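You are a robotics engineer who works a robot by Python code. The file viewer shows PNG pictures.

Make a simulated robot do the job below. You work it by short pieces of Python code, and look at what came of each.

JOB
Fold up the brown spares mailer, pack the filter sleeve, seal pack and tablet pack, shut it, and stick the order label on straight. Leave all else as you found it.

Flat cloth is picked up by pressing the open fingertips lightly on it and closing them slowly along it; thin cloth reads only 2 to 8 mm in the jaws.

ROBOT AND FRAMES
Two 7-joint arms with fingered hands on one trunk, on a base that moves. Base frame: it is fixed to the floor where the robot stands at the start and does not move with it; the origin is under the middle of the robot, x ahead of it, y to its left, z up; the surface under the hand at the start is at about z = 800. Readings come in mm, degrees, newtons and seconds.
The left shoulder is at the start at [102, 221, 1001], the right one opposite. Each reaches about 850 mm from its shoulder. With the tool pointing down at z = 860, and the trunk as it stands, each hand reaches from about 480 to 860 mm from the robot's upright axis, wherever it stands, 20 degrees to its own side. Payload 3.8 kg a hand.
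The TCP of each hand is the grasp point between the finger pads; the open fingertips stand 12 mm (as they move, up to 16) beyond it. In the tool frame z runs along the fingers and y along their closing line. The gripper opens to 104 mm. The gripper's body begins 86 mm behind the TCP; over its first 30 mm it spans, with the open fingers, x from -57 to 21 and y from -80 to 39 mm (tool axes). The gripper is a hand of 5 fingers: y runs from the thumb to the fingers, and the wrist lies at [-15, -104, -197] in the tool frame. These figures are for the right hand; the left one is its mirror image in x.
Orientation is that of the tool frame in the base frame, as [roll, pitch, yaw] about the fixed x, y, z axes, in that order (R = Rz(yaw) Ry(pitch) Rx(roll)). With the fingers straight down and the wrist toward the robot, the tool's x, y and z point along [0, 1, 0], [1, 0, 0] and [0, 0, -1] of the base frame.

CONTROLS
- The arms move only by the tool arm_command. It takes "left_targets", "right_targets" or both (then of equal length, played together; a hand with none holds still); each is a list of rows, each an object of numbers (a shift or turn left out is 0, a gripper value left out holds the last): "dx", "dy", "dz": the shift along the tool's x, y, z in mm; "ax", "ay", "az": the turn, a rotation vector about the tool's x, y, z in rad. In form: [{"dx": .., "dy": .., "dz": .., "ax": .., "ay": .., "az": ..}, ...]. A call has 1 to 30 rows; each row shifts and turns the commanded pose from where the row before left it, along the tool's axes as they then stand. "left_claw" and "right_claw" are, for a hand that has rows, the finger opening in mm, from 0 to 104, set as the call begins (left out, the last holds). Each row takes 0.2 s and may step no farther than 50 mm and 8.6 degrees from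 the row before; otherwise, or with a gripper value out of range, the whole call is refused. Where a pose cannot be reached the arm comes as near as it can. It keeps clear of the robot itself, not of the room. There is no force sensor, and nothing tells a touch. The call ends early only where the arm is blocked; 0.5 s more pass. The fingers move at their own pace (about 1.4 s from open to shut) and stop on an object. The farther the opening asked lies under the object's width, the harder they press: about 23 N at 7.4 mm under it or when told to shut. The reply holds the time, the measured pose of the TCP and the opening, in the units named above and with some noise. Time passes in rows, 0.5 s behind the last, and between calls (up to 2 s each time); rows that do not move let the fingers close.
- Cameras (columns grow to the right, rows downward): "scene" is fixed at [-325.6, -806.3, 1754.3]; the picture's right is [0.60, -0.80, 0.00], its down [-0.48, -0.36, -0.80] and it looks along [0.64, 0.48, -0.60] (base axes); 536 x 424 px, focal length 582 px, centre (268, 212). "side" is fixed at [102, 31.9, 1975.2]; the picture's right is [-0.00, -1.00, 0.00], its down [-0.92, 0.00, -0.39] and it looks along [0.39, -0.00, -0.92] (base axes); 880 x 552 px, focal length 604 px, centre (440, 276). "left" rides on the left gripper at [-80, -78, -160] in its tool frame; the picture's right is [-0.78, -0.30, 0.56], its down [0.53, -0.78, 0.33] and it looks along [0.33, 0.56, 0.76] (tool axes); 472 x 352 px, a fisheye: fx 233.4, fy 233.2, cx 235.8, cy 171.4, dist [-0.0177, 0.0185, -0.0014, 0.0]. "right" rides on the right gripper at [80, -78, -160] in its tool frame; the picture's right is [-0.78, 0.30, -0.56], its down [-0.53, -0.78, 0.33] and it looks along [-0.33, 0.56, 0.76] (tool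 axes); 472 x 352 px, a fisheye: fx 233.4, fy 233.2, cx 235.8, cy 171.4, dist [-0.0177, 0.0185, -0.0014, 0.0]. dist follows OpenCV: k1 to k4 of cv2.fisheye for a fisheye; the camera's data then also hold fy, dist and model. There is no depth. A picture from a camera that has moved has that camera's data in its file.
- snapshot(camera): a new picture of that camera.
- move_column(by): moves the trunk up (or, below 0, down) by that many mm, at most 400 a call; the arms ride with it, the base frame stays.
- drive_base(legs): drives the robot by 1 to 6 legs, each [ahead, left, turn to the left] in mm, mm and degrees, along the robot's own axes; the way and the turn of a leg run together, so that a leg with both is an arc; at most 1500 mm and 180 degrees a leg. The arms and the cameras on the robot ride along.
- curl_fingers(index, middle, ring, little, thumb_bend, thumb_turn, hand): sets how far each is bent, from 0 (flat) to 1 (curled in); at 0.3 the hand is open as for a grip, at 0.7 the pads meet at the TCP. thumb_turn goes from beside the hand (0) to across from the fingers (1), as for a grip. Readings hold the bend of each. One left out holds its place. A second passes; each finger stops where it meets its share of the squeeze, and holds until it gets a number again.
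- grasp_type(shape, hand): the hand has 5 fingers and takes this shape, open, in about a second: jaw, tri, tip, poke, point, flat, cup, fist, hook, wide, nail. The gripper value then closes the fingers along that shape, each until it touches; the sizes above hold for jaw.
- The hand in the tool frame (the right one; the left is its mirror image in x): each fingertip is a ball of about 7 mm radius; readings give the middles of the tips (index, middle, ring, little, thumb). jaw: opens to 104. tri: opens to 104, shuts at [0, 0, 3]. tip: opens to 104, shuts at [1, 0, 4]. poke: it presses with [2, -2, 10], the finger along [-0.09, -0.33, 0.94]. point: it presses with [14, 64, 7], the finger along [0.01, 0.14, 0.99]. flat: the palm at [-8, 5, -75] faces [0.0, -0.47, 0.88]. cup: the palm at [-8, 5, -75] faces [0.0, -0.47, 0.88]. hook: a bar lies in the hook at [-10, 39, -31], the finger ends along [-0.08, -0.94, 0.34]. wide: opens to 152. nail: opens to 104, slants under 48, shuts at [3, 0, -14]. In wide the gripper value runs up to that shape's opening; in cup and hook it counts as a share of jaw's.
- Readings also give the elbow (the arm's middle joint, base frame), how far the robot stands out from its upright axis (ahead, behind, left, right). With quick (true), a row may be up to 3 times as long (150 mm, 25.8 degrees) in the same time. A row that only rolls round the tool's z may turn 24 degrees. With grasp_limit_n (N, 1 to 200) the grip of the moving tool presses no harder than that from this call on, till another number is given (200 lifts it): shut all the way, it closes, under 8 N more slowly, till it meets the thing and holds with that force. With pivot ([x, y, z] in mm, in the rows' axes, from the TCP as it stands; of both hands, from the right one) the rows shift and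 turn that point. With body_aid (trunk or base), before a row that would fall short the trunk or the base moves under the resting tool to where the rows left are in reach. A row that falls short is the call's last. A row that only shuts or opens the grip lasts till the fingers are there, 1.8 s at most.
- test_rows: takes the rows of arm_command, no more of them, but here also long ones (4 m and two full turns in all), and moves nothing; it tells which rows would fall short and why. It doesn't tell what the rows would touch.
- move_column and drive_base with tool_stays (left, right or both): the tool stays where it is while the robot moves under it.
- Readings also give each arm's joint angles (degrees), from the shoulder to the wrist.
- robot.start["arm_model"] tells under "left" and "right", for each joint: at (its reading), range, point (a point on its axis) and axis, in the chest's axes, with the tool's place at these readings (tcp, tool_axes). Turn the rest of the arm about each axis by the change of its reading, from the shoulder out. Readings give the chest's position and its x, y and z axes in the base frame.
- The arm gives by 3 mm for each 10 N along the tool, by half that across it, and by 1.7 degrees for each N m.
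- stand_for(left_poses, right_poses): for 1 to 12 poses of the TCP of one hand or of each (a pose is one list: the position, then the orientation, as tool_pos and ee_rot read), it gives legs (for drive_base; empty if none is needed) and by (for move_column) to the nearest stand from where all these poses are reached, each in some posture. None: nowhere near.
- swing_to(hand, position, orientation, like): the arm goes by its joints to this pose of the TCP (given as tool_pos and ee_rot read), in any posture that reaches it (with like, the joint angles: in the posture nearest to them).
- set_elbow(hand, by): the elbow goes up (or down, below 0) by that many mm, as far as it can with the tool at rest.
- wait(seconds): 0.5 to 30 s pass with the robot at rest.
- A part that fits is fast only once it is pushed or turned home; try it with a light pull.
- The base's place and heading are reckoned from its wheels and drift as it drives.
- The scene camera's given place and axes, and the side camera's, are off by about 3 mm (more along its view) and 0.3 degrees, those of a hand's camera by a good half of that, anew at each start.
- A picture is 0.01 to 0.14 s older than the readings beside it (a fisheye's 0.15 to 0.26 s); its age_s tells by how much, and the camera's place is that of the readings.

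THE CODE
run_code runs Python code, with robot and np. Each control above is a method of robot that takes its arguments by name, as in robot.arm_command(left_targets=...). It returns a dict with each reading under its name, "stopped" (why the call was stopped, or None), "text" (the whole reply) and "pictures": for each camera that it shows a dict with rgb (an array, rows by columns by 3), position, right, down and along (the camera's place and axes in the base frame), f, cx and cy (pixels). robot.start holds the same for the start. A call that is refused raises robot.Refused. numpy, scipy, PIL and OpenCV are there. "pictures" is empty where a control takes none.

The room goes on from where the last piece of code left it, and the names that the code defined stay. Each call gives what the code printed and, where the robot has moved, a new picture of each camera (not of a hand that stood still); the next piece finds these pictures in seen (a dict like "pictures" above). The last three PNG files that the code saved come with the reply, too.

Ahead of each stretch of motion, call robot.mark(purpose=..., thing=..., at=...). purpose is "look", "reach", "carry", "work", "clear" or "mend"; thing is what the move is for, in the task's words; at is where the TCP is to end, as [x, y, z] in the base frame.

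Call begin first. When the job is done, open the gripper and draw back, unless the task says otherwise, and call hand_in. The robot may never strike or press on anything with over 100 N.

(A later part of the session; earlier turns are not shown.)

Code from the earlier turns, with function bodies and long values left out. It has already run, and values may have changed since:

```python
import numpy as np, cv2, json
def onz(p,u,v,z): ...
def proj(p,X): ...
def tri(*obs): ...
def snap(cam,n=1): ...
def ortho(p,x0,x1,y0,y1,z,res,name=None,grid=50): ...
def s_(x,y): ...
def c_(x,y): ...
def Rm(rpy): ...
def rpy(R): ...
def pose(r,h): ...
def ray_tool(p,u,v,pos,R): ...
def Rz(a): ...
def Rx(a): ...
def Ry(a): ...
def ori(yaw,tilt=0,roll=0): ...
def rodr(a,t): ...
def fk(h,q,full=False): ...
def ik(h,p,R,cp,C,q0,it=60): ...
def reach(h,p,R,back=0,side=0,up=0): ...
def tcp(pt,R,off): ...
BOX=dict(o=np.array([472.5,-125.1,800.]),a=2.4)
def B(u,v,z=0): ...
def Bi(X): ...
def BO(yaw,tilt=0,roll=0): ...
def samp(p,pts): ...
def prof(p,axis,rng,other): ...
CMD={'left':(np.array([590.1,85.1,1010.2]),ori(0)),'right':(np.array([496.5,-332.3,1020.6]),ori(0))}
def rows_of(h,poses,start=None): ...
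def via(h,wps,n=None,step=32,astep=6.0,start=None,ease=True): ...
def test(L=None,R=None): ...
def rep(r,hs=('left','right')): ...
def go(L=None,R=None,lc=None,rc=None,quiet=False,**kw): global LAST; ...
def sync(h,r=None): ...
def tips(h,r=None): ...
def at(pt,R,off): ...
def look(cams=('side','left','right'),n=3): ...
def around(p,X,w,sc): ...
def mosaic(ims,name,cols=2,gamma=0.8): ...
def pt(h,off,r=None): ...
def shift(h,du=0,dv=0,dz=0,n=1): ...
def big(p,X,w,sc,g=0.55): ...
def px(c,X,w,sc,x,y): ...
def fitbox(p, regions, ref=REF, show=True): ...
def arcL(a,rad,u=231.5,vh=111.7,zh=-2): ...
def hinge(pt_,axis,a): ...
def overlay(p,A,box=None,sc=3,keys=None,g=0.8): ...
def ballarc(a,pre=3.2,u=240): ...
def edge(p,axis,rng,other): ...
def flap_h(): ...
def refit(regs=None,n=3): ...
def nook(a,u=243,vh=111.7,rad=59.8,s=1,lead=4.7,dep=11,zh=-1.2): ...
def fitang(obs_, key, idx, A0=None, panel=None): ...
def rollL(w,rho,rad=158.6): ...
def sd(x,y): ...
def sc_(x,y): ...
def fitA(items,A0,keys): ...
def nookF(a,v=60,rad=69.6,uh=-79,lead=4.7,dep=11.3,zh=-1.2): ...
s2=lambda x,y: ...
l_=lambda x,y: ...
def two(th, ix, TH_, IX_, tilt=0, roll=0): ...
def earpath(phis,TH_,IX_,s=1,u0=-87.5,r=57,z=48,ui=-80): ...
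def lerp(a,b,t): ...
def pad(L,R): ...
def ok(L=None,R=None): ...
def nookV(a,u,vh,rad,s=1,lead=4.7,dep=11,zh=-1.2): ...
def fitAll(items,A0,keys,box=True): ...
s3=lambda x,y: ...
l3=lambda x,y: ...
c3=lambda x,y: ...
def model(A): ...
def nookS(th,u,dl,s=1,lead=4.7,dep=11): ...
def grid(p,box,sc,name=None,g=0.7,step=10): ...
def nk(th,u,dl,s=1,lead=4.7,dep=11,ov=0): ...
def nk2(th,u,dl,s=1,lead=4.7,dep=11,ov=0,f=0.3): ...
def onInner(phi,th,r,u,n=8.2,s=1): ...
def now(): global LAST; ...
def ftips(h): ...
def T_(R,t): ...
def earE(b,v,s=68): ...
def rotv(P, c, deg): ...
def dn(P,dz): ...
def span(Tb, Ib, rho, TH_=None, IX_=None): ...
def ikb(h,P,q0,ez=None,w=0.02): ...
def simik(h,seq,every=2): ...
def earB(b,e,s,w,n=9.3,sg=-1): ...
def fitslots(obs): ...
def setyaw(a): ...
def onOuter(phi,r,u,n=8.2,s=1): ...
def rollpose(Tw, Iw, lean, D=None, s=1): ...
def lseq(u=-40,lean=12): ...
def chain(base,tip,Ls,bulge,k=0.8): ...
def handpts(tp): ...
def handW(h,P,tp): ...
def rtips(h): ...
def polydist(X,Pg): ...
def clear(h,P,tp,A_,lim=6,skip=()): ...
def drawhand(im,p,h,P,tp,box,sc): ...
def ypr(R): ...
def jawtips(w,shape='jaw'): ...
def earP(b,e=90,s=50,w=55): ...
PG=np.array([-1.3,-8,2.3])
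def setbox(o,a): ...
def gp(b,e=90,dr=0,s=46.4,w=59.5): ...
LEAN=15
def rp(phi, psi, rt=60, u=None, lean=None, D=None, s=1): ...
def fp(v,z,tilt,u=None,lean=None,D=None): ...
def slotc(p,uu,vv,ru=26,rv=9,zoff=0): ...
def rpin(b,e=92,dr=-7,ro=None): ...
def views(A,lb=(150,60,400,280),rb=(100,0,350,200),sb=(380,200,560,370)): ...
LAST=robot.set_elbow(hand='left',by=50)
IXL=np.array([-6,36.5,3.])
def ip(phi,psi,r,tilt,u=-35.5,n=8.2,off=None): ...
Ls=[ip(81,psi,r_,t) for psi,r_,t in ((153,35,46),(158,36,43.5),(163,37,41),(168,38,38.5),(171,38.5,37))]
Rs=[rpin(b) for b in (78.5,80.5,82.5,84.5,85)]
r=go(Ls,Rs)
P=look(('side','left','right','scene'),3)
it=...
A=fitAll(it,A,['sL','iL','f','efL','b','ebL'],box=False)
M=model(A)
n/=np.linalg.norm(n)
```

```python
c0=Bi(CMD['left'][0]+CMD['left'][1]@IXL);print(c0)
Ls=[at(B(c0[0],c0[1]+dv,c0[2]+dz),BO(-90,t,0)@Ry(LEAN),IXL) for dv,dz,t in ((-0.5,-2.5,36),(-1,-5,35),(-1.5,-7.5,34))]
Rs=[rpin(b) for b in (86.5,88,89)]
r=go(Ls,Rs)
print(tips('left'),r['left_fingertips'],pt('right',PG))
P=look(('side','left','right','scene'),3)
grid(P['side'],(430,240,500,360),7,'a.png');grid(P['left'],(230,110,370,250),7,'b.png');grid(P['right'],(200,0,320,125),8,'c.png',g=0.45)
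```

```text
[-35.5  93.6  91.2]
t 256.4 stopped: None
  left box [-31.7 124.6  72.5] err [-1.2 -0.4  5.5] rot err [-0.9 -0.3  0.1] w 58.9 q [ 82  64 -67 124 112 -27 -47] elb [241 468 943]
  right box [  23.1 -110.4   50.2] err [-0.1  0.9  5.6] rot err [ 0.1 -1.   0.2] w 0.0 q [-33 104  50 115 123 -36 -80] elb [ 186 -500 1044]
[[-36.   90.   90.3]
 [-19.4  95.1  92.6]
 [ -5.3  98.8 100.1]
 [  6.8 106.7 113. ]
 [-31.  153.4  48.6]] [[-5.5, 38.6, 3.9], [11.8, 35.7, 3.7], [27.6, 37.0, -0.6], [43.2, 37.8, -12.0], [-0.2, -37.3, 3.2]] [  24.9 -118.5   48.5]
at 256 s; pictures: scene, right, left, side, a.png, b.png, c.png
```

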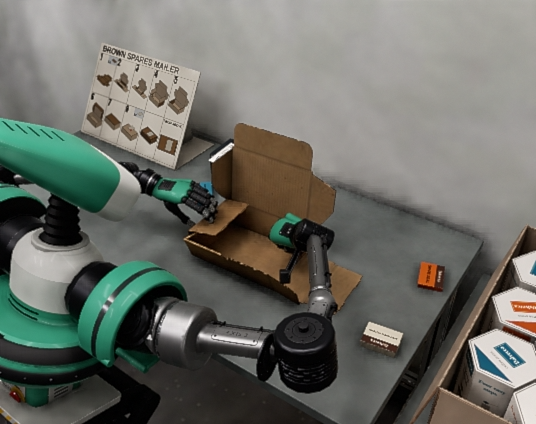

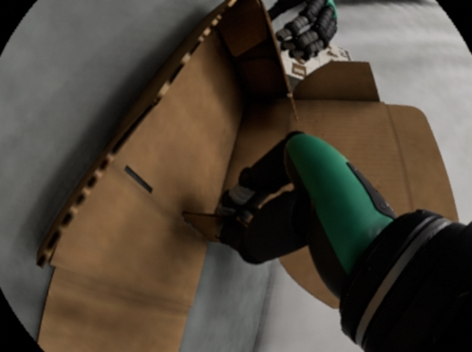

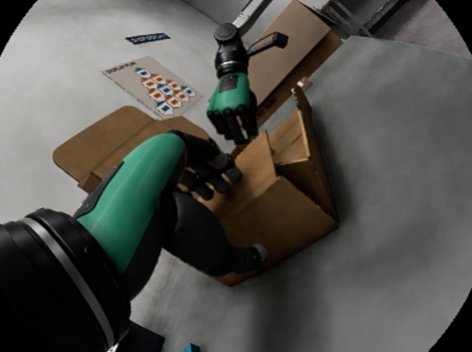

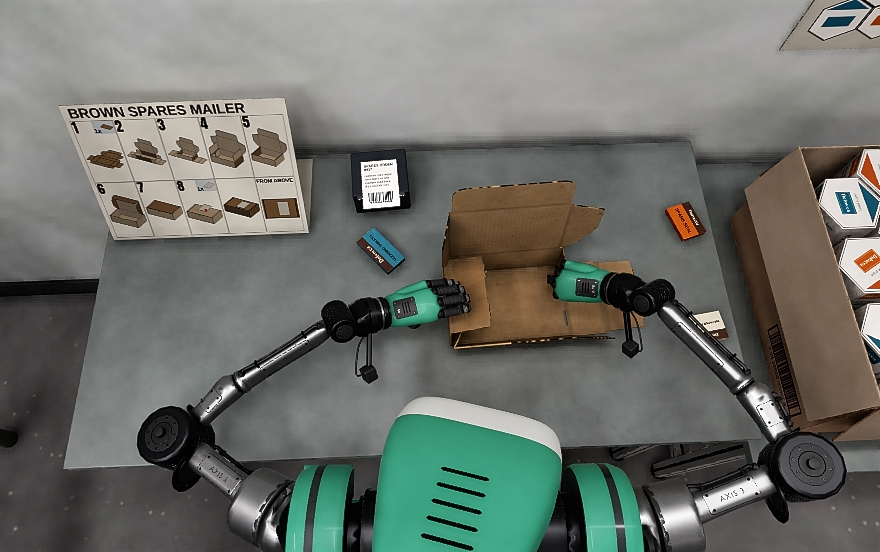

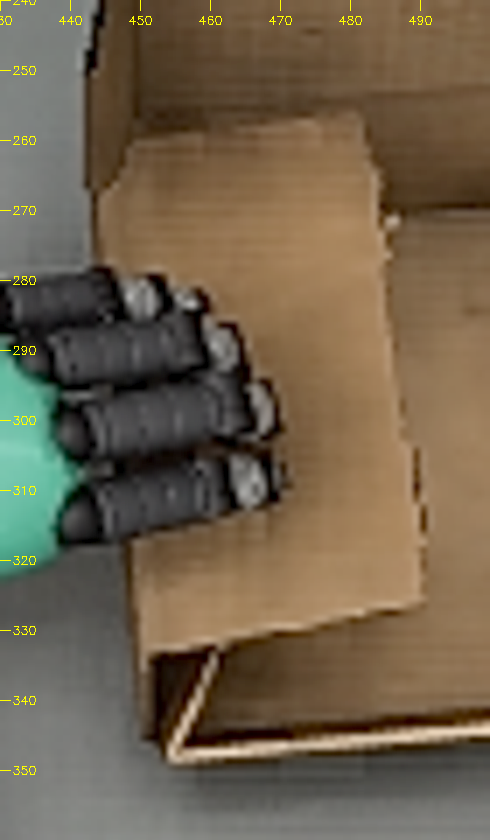

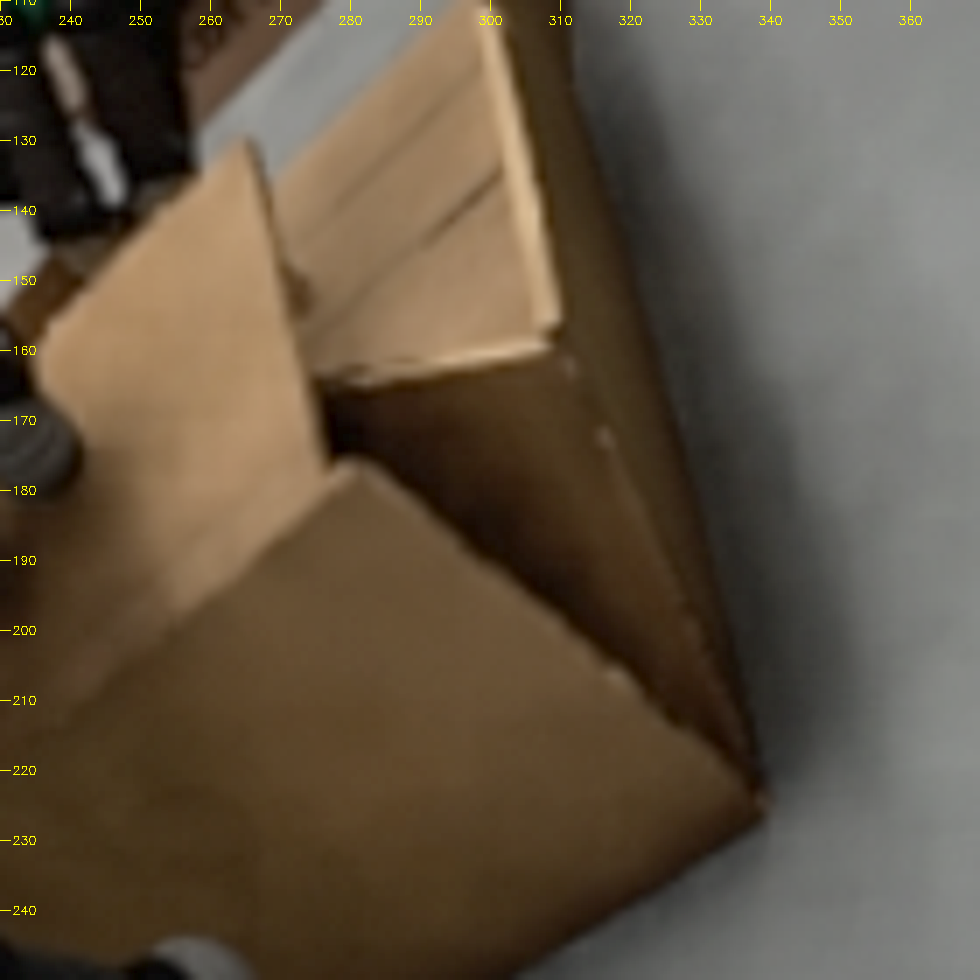

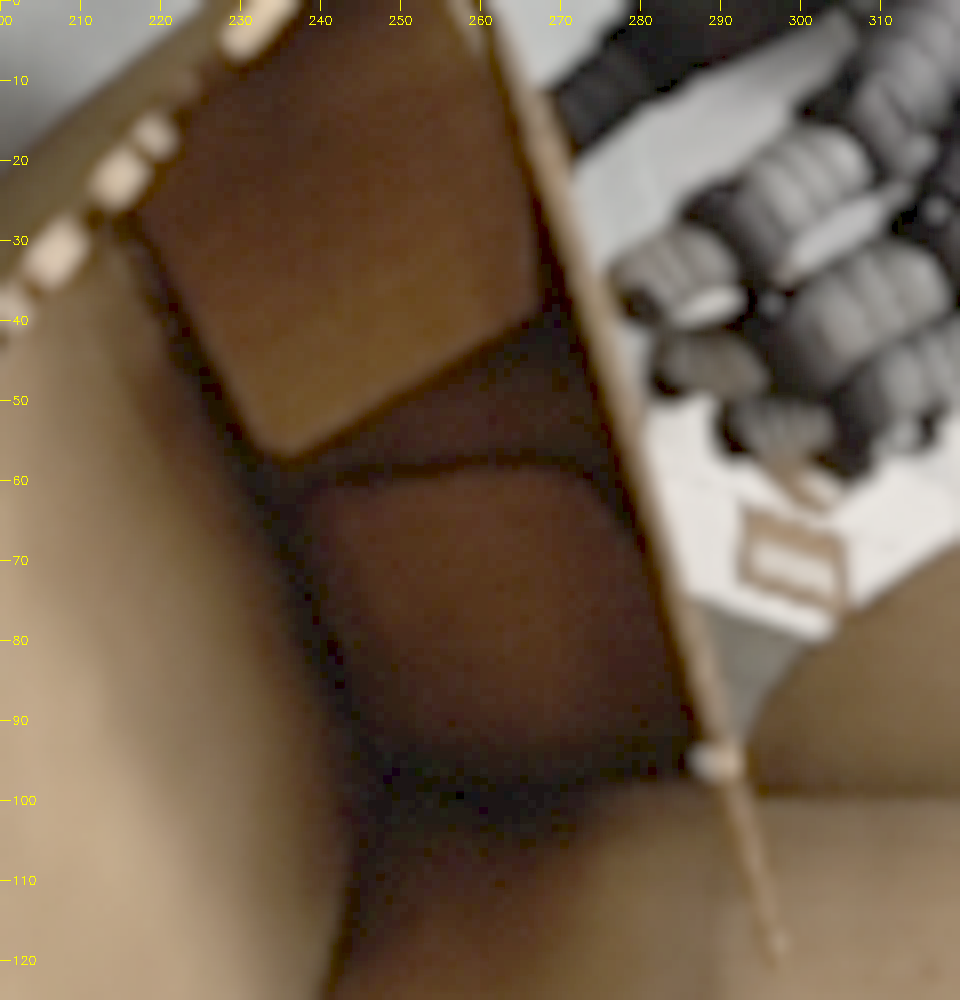

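```python
it=[((P['side'],490.3,326),'iL',1),((P['side'],481.3,256.3),'iL',2),((P['side'],450.5,334),'sL',1),((P['side'],454.5,347.8),'f',2),
((P['left'],265,130),'iL',1),((P['left'],281,175.5),'sL',1),((P['left'],339.5,225),'sL',0),((P['left'],308.5,157.5),'f',2),
((P['right'],235,58),'efL',1),((P['right'],268,38.5),'efL',2),((P['right'],238,60.5),'ebL',1),((P['right'],273,58),'ebL',2),((P['right'],297,120),'iL',2)]
A=fitAll(it,A,['sL','iL','f','efL','b','ebL'],box=False)
M=model(A);print(M['efL'],M['iL'],M['sL'])
n=np.cross(M['iL'][1]-M['iL'][0],M['iL'][3]-M['iL'][0]);n/=np.linalg.norm(n);print(n,(M['efL']-M['iL'][0])@n,(M['ebL']-M['iL'][0])@n,(tips('left')-M['iL'][0])@n)
```

```text
{'o': array([ 533.8, -105.7,  800. ]), 'a': np.float64(4.6473857154801905)} {'dL': 76, 'b': 82.9, 'l': 2.3, 'f': 69.7, 'efL': 119.2, 'efR': -8, 'ebL': 87.7, 'iL': 81.4, 'sL': 89.9, 'ebR': 92} res [ 0.   0.4  0.4 -1.   0.4  1.1 -0.9  0.3  0.2  0.3 -1.4  2.5 -0.2  2.5 -0.4  1.5  0.1 -0.5 -0.2 -0.9  0.1  0.1 -0.1 -0.   0.6  2.1]
[[ -80.   120.3    2.8]
 [ -18.9   83.9   25.4]
 [ -36.9   83.9   74.2]
 [ -60.6   95.1   80.4]
 [-103.6  120.3   66.6]] [[-76.  118.6  78.8]
 [-74.   48.4  89.6]
 [ 74.   48.4  89.6]
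 [ 76.  118.6  78.8]] [[-80.  123.    0. ]
 [-80.  123.1  73.5]
 [ 80.  123.1  73.5]
 [ 80.  123.    0. ]]
[-0.   0.2  1. ] [-74.9 -58.   -9.8  -2.  -11.8] [-74.7 -65.1 -14.1  -3.3  -8. ] [  7.1  10.   18.1  32.  -24.6]
at 256 s; pictures: none, as the robot has not moved
```

```python
def ipc(v,z,t): return at(B(-35.5,v,z),BO(-90,t,0)@Ry(LEAN),IXL)
robot.mark(purpose='mend',thing='brown spares mailer (left side wall)',at=ipc(110,86,36)[0].round(1).tolist())
Ls=[ipc(*x) for x in ((94,90,35),(100,96,37),(109,98.5,39),(116,98.5,40),(117,98,40))]
Rs=[rpin(b) for b in (86,82,80,80,80)]
print([clear('left',Pq,rtips('left'),dict(A,sL=ph,iL=ps-ph),5) for Pq,ph,ps in ((Ls[-1],74,150),(ipc(110,86,36),75,172))])
r=go(Ls,Rs)
print(tips('left'),pt('right',PG))
P=look(('side','left','right'),3)
grid(P['side'],(430,240,500,360),7,'a.png');grid(P['left'],(230,110,370,250),7,'b.png');grid(P['right'],(200,0,320,125),8,'c.png',g=0.45)
```

```text
[[(-1.3, 'iL', 'ixT'), (2.8, 'iL', 'miT')], [(-1.5, 'iL', 'ixT'), (1.2, 'iL', 'miT')]]
t 257.9 stopped: None
  left box [-29.4 148.5  79.6] err [1.1 0.8 1.7] rot err [-0.4 -0.1  0.2] w 56.7 q [ 72  68 -58 125 128 -26 -63] elb [215 483 936]
  right box [  30.6 -110.8   58.4] err [-0.1  0.5  5.7] rot err [-0.3 -0.4 -0. ] w 0.0 q [-34 109  52 110 128 -41 -79] elb [ 205 -490 1057]
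[[-33.8 119.3  97.4]
 [-16.9 121.  102.4]
 [ -2.8 125.4 109.5]
 [  9.3 134.6 121.5]
 [-28.8 174.9  53. ]] [  32.3 -118.9   56.5]
at 258 s; pictures: scene, right, left, side, a.png, b.png, c.png
```

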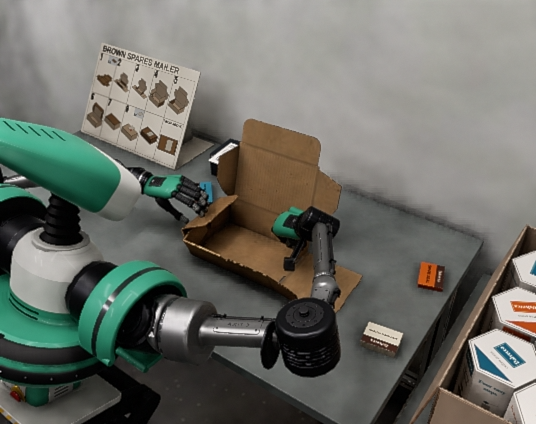

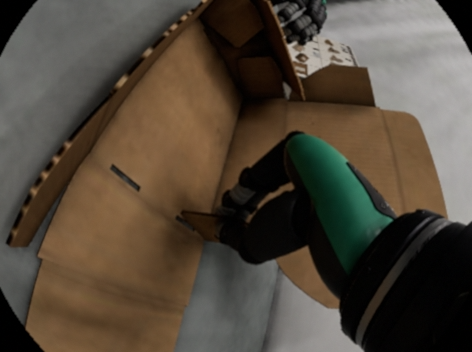

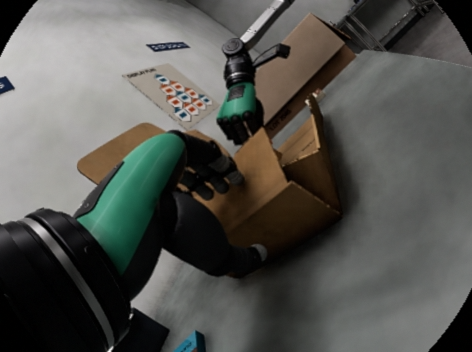

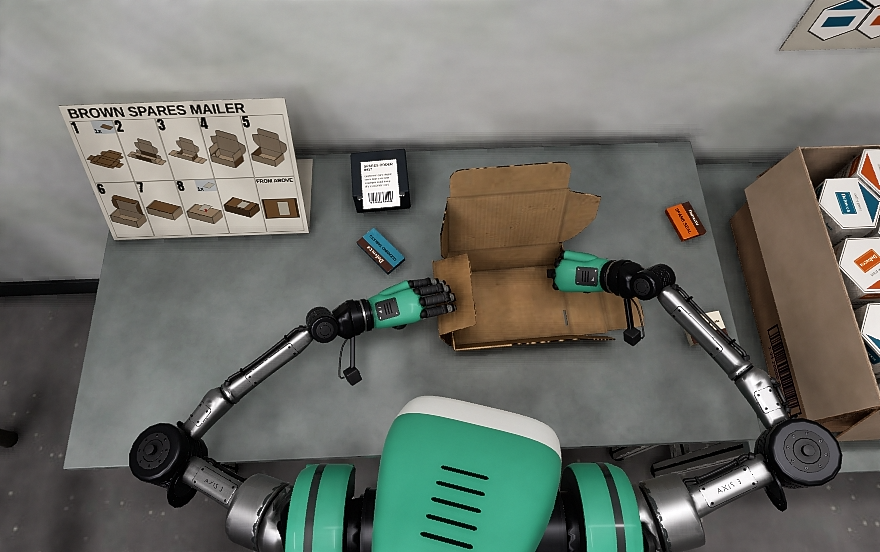

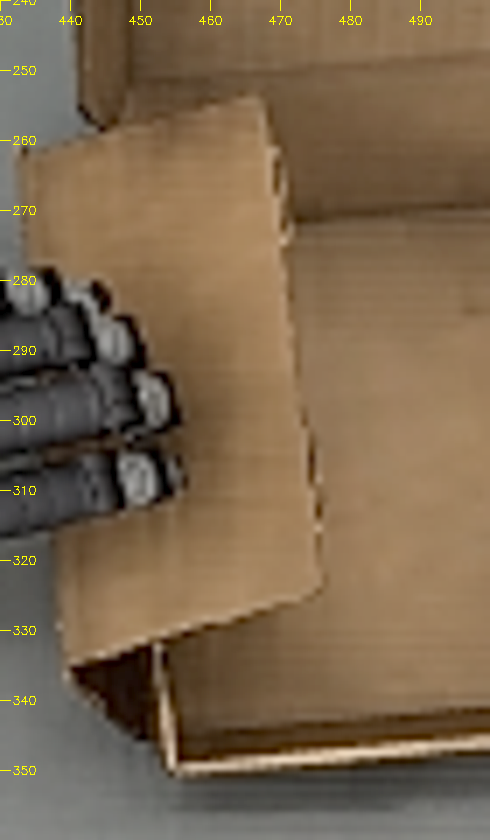

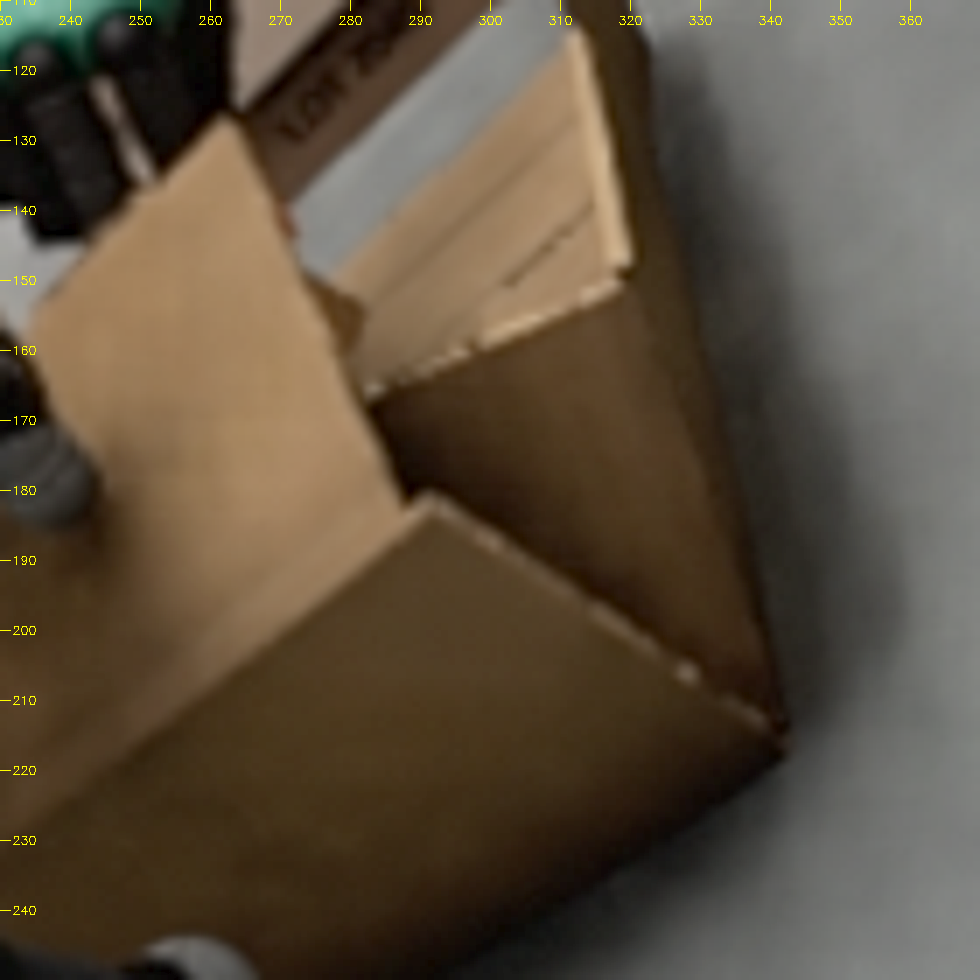

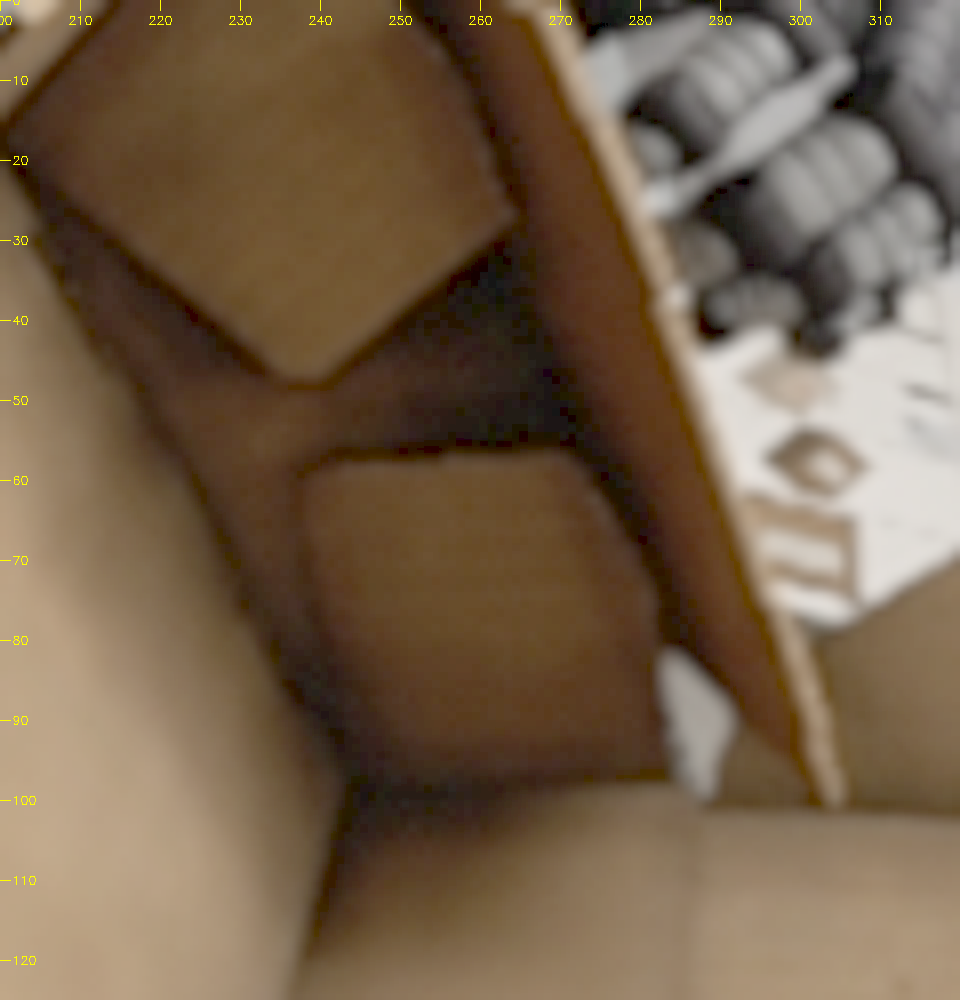

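```python
it=[((P['side'],475.8,324.3),'iL',1),((P['side'],467,253.3),'iL',2),((P['side'],439.7,336.5),'sL',1),((P['side'],454.7,349.8),'f',2),
((P['left'],262.5,126),'iL',1),((P['left'],292,180.5),'sL',1),((P['left'],342.5,216.5),'sL',0),((P['left'],318.7,149),'f',2),
((P['right'],238,49.5),'efL',1),((P['right'],264.5,27),'efL',2),((P['right'],237,58),'ebL',1),((P['right'],271.5,55.5),'ebL',2),((P['right'],304.5,100.5),'iL',2)]
A=fitAll(it,A,['sL','iL','f','efL','b','ebL'],box=False)
M=model(A);print(M['efL'][3],M['iL'][0])
robot.mark(purpose='work',thing='brown spares mailer (left side wall)',at=ipc(110,82,34)[0].round(1).tolist())
Ls=[ipc(*x) for x in ((116,94.5,39),(115,91,38),(114,87.5,37),(113,84,36),(112,81.5,35))]
Rs=[rpin(b) for b in (81,83,85,87,88)]
r=go(Ls,Rs)
print(tips('left'),pt('right',PG))
P=look(('side','left','right'),3)
grid(P['side'],(430,240,500,360),7,'a.png');grid(P['left'],(230,110,370,250),7,'b.png');grid(P['right'],(200,0,320,125),8,'c.png',g=0.45)
```

```text
{'o': array([ 533.8, -105.7,  800. ]), 'a': np.float64(4.6473857154801905)} {'dL': 76, 'b': 75.8, 'l': 2.3, 'f': 67.3, 'efL': 93.5, 'efR': -8, 'ebL': 83.6, 'iL': 80.2, 'sL': 73.8, 'ebR': 92} res [ 0.1  0.2  0.8 -0.9  0.6 -0.1 -1.  -0.1  0.1  0.5 -0.9  1.7  0.6  1.7  0.1  0.4 -2.1 -0.8 -2.  -0.5 -0.2 -0.6 -0.1  0.4  1.   0.2]
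[-58.  117.1  83.6] [-76.  140.7  77. ]
t 259.6 stopped: None
  left box [-29.1 143.9  70. ] err [ 1.4 -0.5  5.8] rot err [-1.1 -0.3  0.3] w 59.9 q [ 77  67 -62 125 119 -28 -55] elb [230 478 941]
  right box [  23.7 -110.    51.9] err [-0.4  1.2  6.4] rot err [-0.3 -0.8  0. ] w 0.0 q [-33 105  50 114 123 -37 -79] elb [ 188 -494 1047]
[[-34.2 107.7  89.8]
 [-16.7 114.8  90.7]
 [ -2.6 118.7  98.2]
 [  9.4 126.9 110.8]
 [-28.5 172.2  45.5]] [  25.4 -118.1   50.2]
at 260 s; pictures: scene, right, left, side, a.png, b.png, c.png
```

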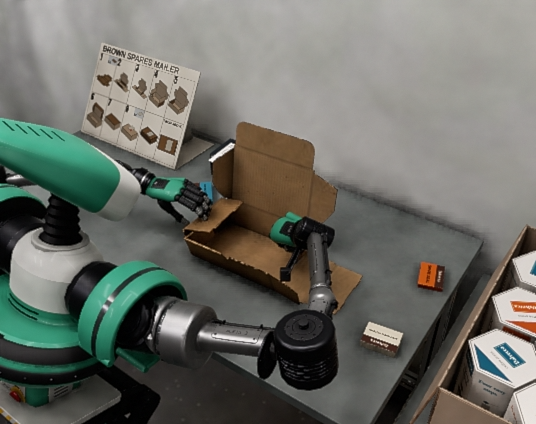

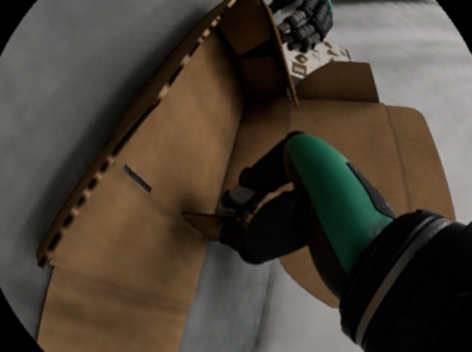

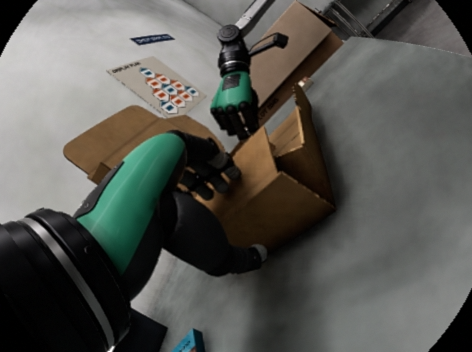

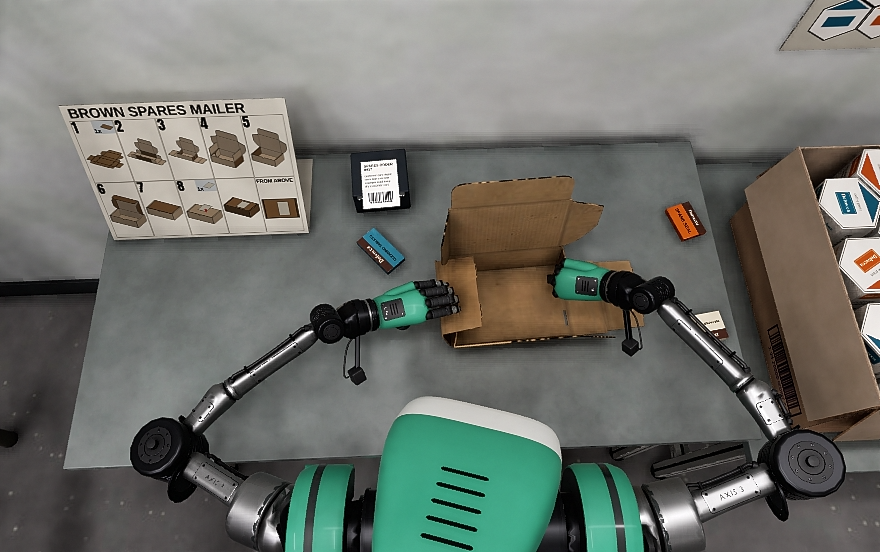

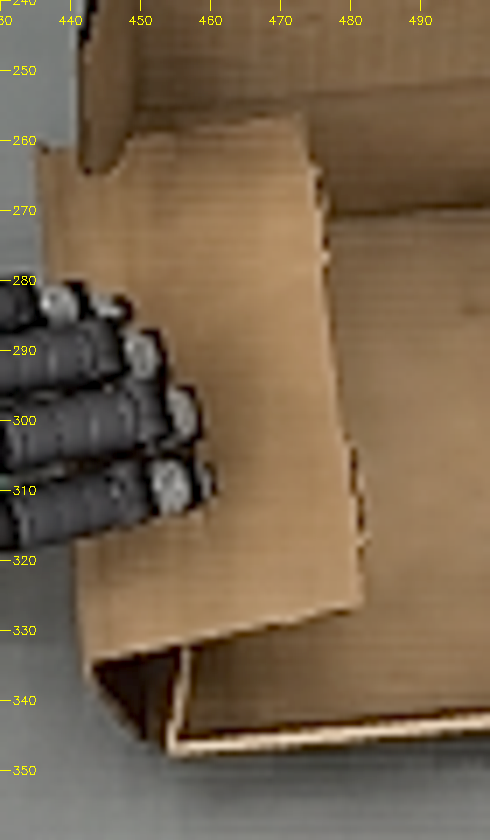

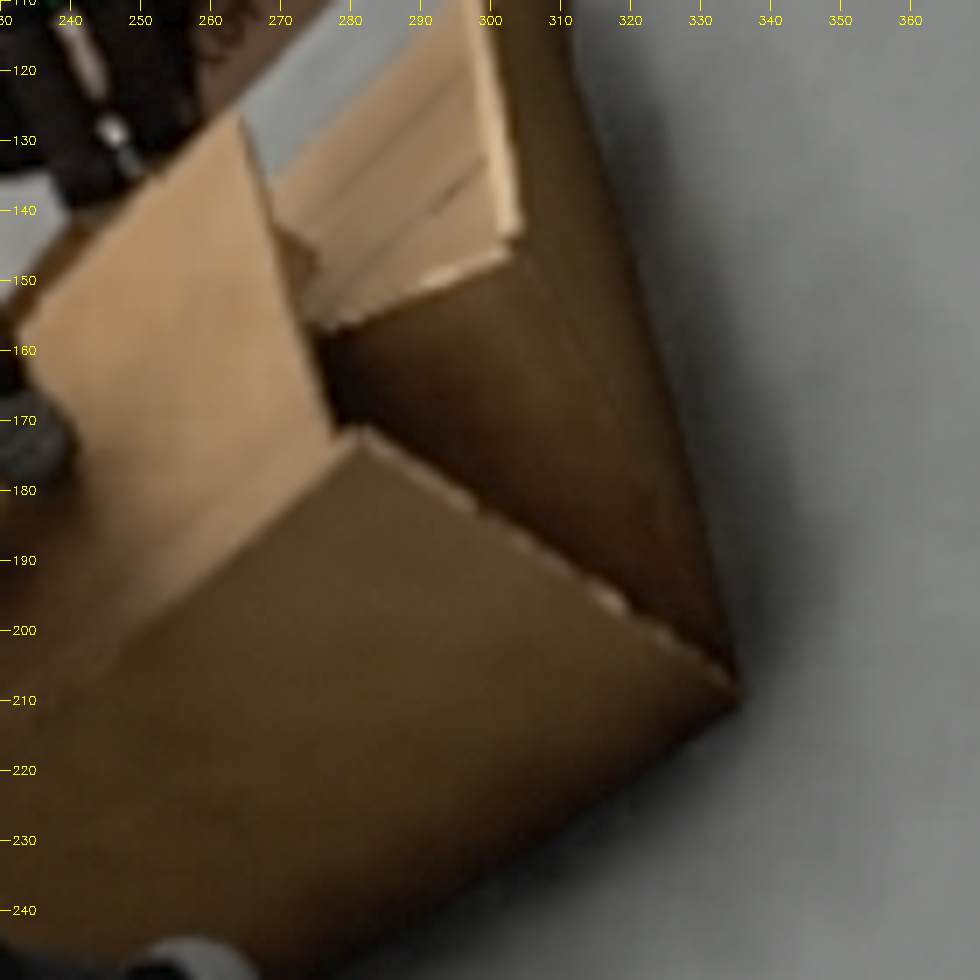

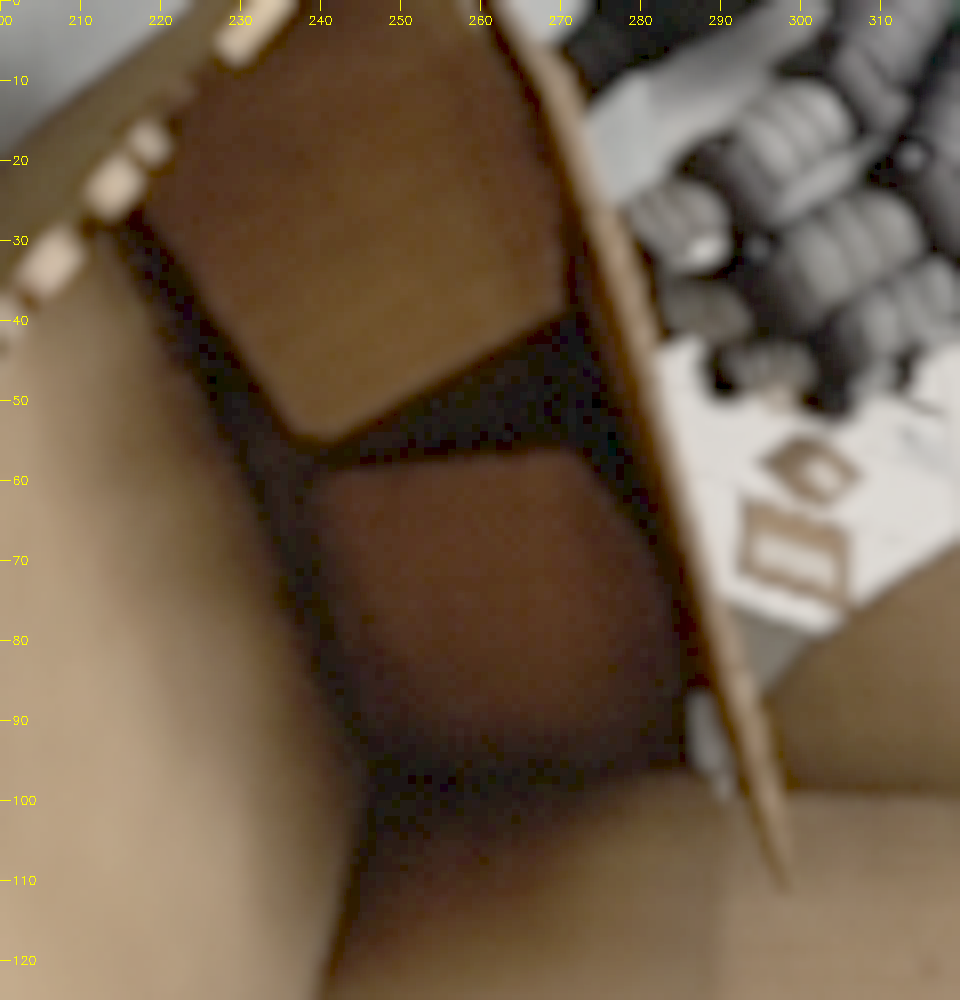

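```python
it=[((P['side'],481.7,326.3),'iL',1),((P['side'],473.3,256.3),'iL',2),((P['side'],442.5,335.3),'sL',1),((P['side'],454.6,347),'f',2),
((P['left'],264,125.5),'iL',1),((P['left'],281.5,171),'sL',1),((P['left'],336,209.5),'sL',0),((P['left'],303.3,144.5),'f',2),
((P['right'],239,56),'efL',1),((P['right'],271,38.5),'efL',2),((P['right'],238.5,59),'ebL',1),((P['right'],271.5,55.5),'ebL',2),((P['right'],297.8,111),'iL',2)]
A=fitAll(it,A,['sL','iL','f','efL','b','ebL'],box=False)
M=model(A);print(M['efL'],M['iL'][0],r['left_fingertips'])
n=np.cross(M['iL'][1]-M['iL'][0],M['iL'][3]-M['iL'][0]);n/=np.linalg.norm(n);print(n,(M['efL']-M['iL'][0])@n,(M['ebL']-M['iL'][0])@n,(tips('left')-M['iL'][0])@n)
# nudge option: thumb in front of the front wall, index kept on the inner wall
def twopt(Tb,Ib,zhint,TH_,IX_):
    d=B(*Ib)-B(*Tb);y=d/np.linalg.norm(d);z=Rz(BOX['a'])@np.array(zhint,float);z-=y*(z@y);z/=np.linalg.norm(z);Wm=np.c_[np.cross(y,z),y,z]
    e=IX_-TH_;e=e/np.linalg.norm(e);zt=np.array([0,0,1.])-e*e[2];zt/=np.linalg.norm(zt);Tm=np.c_[np.cross(e,zt),e,zt]
    return at(B(*Ib),Wm@Tm.T,IX_)
for zh in ((0.3,-0.7,-0.65),(0.3,-0.4,-0.85),(0.4,-0.1,-0.9),(0,-1,-0.3)):
    Pq=twopt((-104,108,50),(-36,92,88),zh,np.array([0,-45,3.]),IXL);w_=Pq[0]+Pq[1]@[15,-104,-197]
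    print(zh,ypr(Pq[1]),w_.round(0),ok(L=via('left',[Pq])),ikb('left',Pq,LAST['left_joint angles']))
```

```text
{'o': array([ 533.8, -105.7,  800. ]), 'a': np.float64(4.6473857154801905)} {'dL': 76, 'b': 82.3, 'l': 2.3, 'f': 71.9, 'efL': 104.6, 'efR': -8, 'ebL': 89.4, 'iL': 90.2, 'sL': 78.5, 'ebR': 92} res [ 0.4  0.4  0.6 -0.9  0.8  0.7 -1.2 -0.4  0.8  0.  -0.3  1.3  1.3  1.9  0.   0.7 -0.8 -2.7 -1.2 -3.1 -1.3 -0.6  0.6  0.3  0.8 -0.3]
[[ -79.9  120.3    2.9]
 [ -11.2  101.5   25.3]
 [ -27.4  101.5   74.7]
 [ -52.9  107.3   81.1]
 [-101.1  120.3   67.5]] [-76.  133.8  77.9] [[-6.4, 40.9, 3.8], [11.8, 35.7, 3.7], [27.6, 37.0, -0.6], [43.2, 37.8, -12.0], [-0.2, -37.3, 3.2]]
[-0.   0.2  1. ] [-76.2 -57.9  -9.4  -2.  -12.8] [-76.1 -66.1 -15.6  -5.  -10. ] [  6.6   8.8  16.9  31.  -24.2]
left hand would fall short: row 11, 12 (row 11: joint 4 at its end (1 is at the shoulder); short by 4.0 mm and 3.0 degrees; the last pose is in reach with the trunk moved by 50.0 mm; with body_aid the robot looks for a place from which the rows are in reach)
left 
(0.3, -0.7, -0.65) [ -9.5  25.9 -39.6] [316. 142. 953.] False (array([ 153.3,   41.7, -147. ,  144. ,  164. ,   45.8,  -12.2]), np.float64(16.8159193278668), array([ 280.8,  403.1, 1145.6]))
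left hand would fall short: row 9, 10, 11, 12, 13 (row 9: joint 4 at its end (1 is at the shoulder); short by 5.0 mm and 6.0 degrees; the last pose is in reach with the trunk moved by 50.0 mm; with body_aid the robot looks for a place from which the rows are in reach)
left 
(0.3, -0.4, -0.85) [ -8.8  27.1 -21.1] [291.  89. 983.] False (array([  18.7,  -12.6,  -33.9,  144. ,  164. ,   84.5, -163. ]), np.float64(15.986303663846941), array([124.6, 141.1, 721.5]))
left hand would fall short: row 8, 9, 10, 11, 12, 13 (row 8: joint 4 at its end (1 is at the shoulder); short by 5.0 mm and 6.0 degrees; another posture of the arm reaches the last pose; with body_aid the robot looks for a place from which the rows are in reach)
left 
(0.4, -0.1, -0.9) [-8.5 28.4 -2.6] [275.  28. 996.] False (array([  52.9,   14.5,  -56.7,  141.9,  164. ,  107.3, -130.3]), np.float64(0.03930401254414056), array([275.9, 270. , 772.9]))
(0, -1, -0.3) [-11.6  24.6 -69.8] [367. 194. 874.] True (array([ 54.1,  65.4, -60. , 134.4, 144.9,   7.9, -25.5]), np.float64(0.00812384423690183), array([196.1, 475.9, 893.4]))
at 260 s; pictures: scene, side
```

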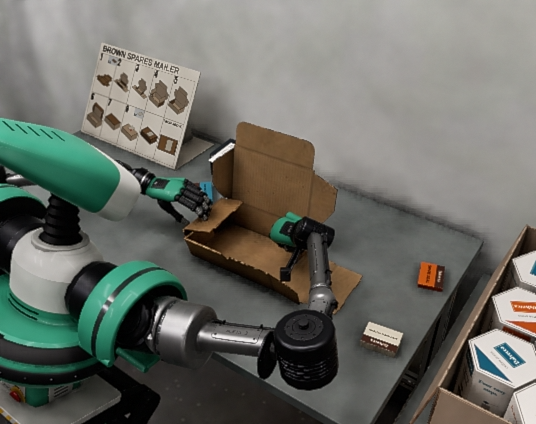

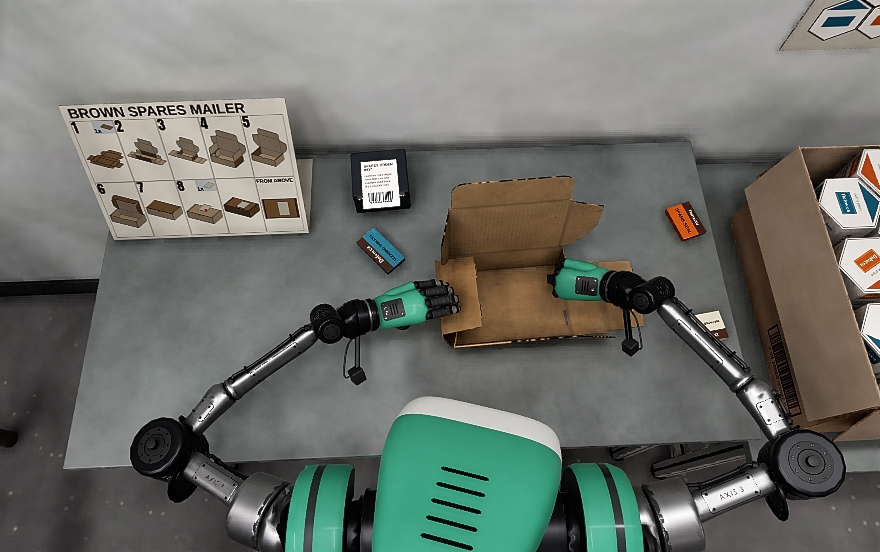

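```python
def ipc(v,z,t,le=LEAN): return at(B(-35.5,v,z),BO(-90,t,0)@Ry(le),IXL)
Ls=[ipc(*x) for x in ((108,80.5,33,14),(103,79.5,31,13),(98,78,29,12),(94,76.5,27,11),(91,75,25.5,10),(89,73.5,24.5,10))]
Rs=[rpin(b) for b in (88.5,89,90,91,91.5,92)]
print(clear('left',Ls[-1],rtips('left'),dict(A,sL=90,iL=90,b=88),15,skip=('iL','efL')),clear('right',Rs[-1],rtips('right'),dict(A,b=88),10,skip=('ebR',)))
r=go(Ls,Rs)
print(tips('left'),r['left_fingertips'],pt('right',PG))
P=look(('side','left','right'),3)
grid(P['side'],(430,240,500,360),7,'a.png');grid(P['left'],(230,110,370,250),7,'b.png');grid(P['right'],(200,0,320,125),8,'c.png',g=0.45)
```

```text
[(5.4, 'dL', 'li1'), (10.9, 'dL', 'li2'), (13.4, 'dL', 'palm')] []
t 261.3 stopped: None
  left box [-29.8 124.1  69.6] err [0.3 0.2 7.6] rot err [-1.  -0.6  0.5] w 55.8 q [ 91  59 -70 121 108 -39 -37] elb [274 461 955]
  right box [  21.3 -111.1   47. ] err [0.2 0.3 5.3] rot err [-0.3 -0.7  0.3] w 0.6 q [-33 104  50 116 122 -36 -79] elb [ 184 -502 1042]
[[-34.4  93.3  79.1]
 [-17.4  91.3  83.6]
 [ -2.7  93.2  90.6]
 [ 10.6  98.6 103.7]
 [-29.6 156.4  50.7]] [[-5.5, 31.8, 3.7], [11.8, 35.7, 3.7], [27.6, 37.0, -0.6], [43.2, 37.8, -12.0], [-0.2, -37.3, 3.2]] [  23.1 -119.1   45.3]
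at 261 s; pictures: scene, right, left, side, a.png, b.png, c.png
```

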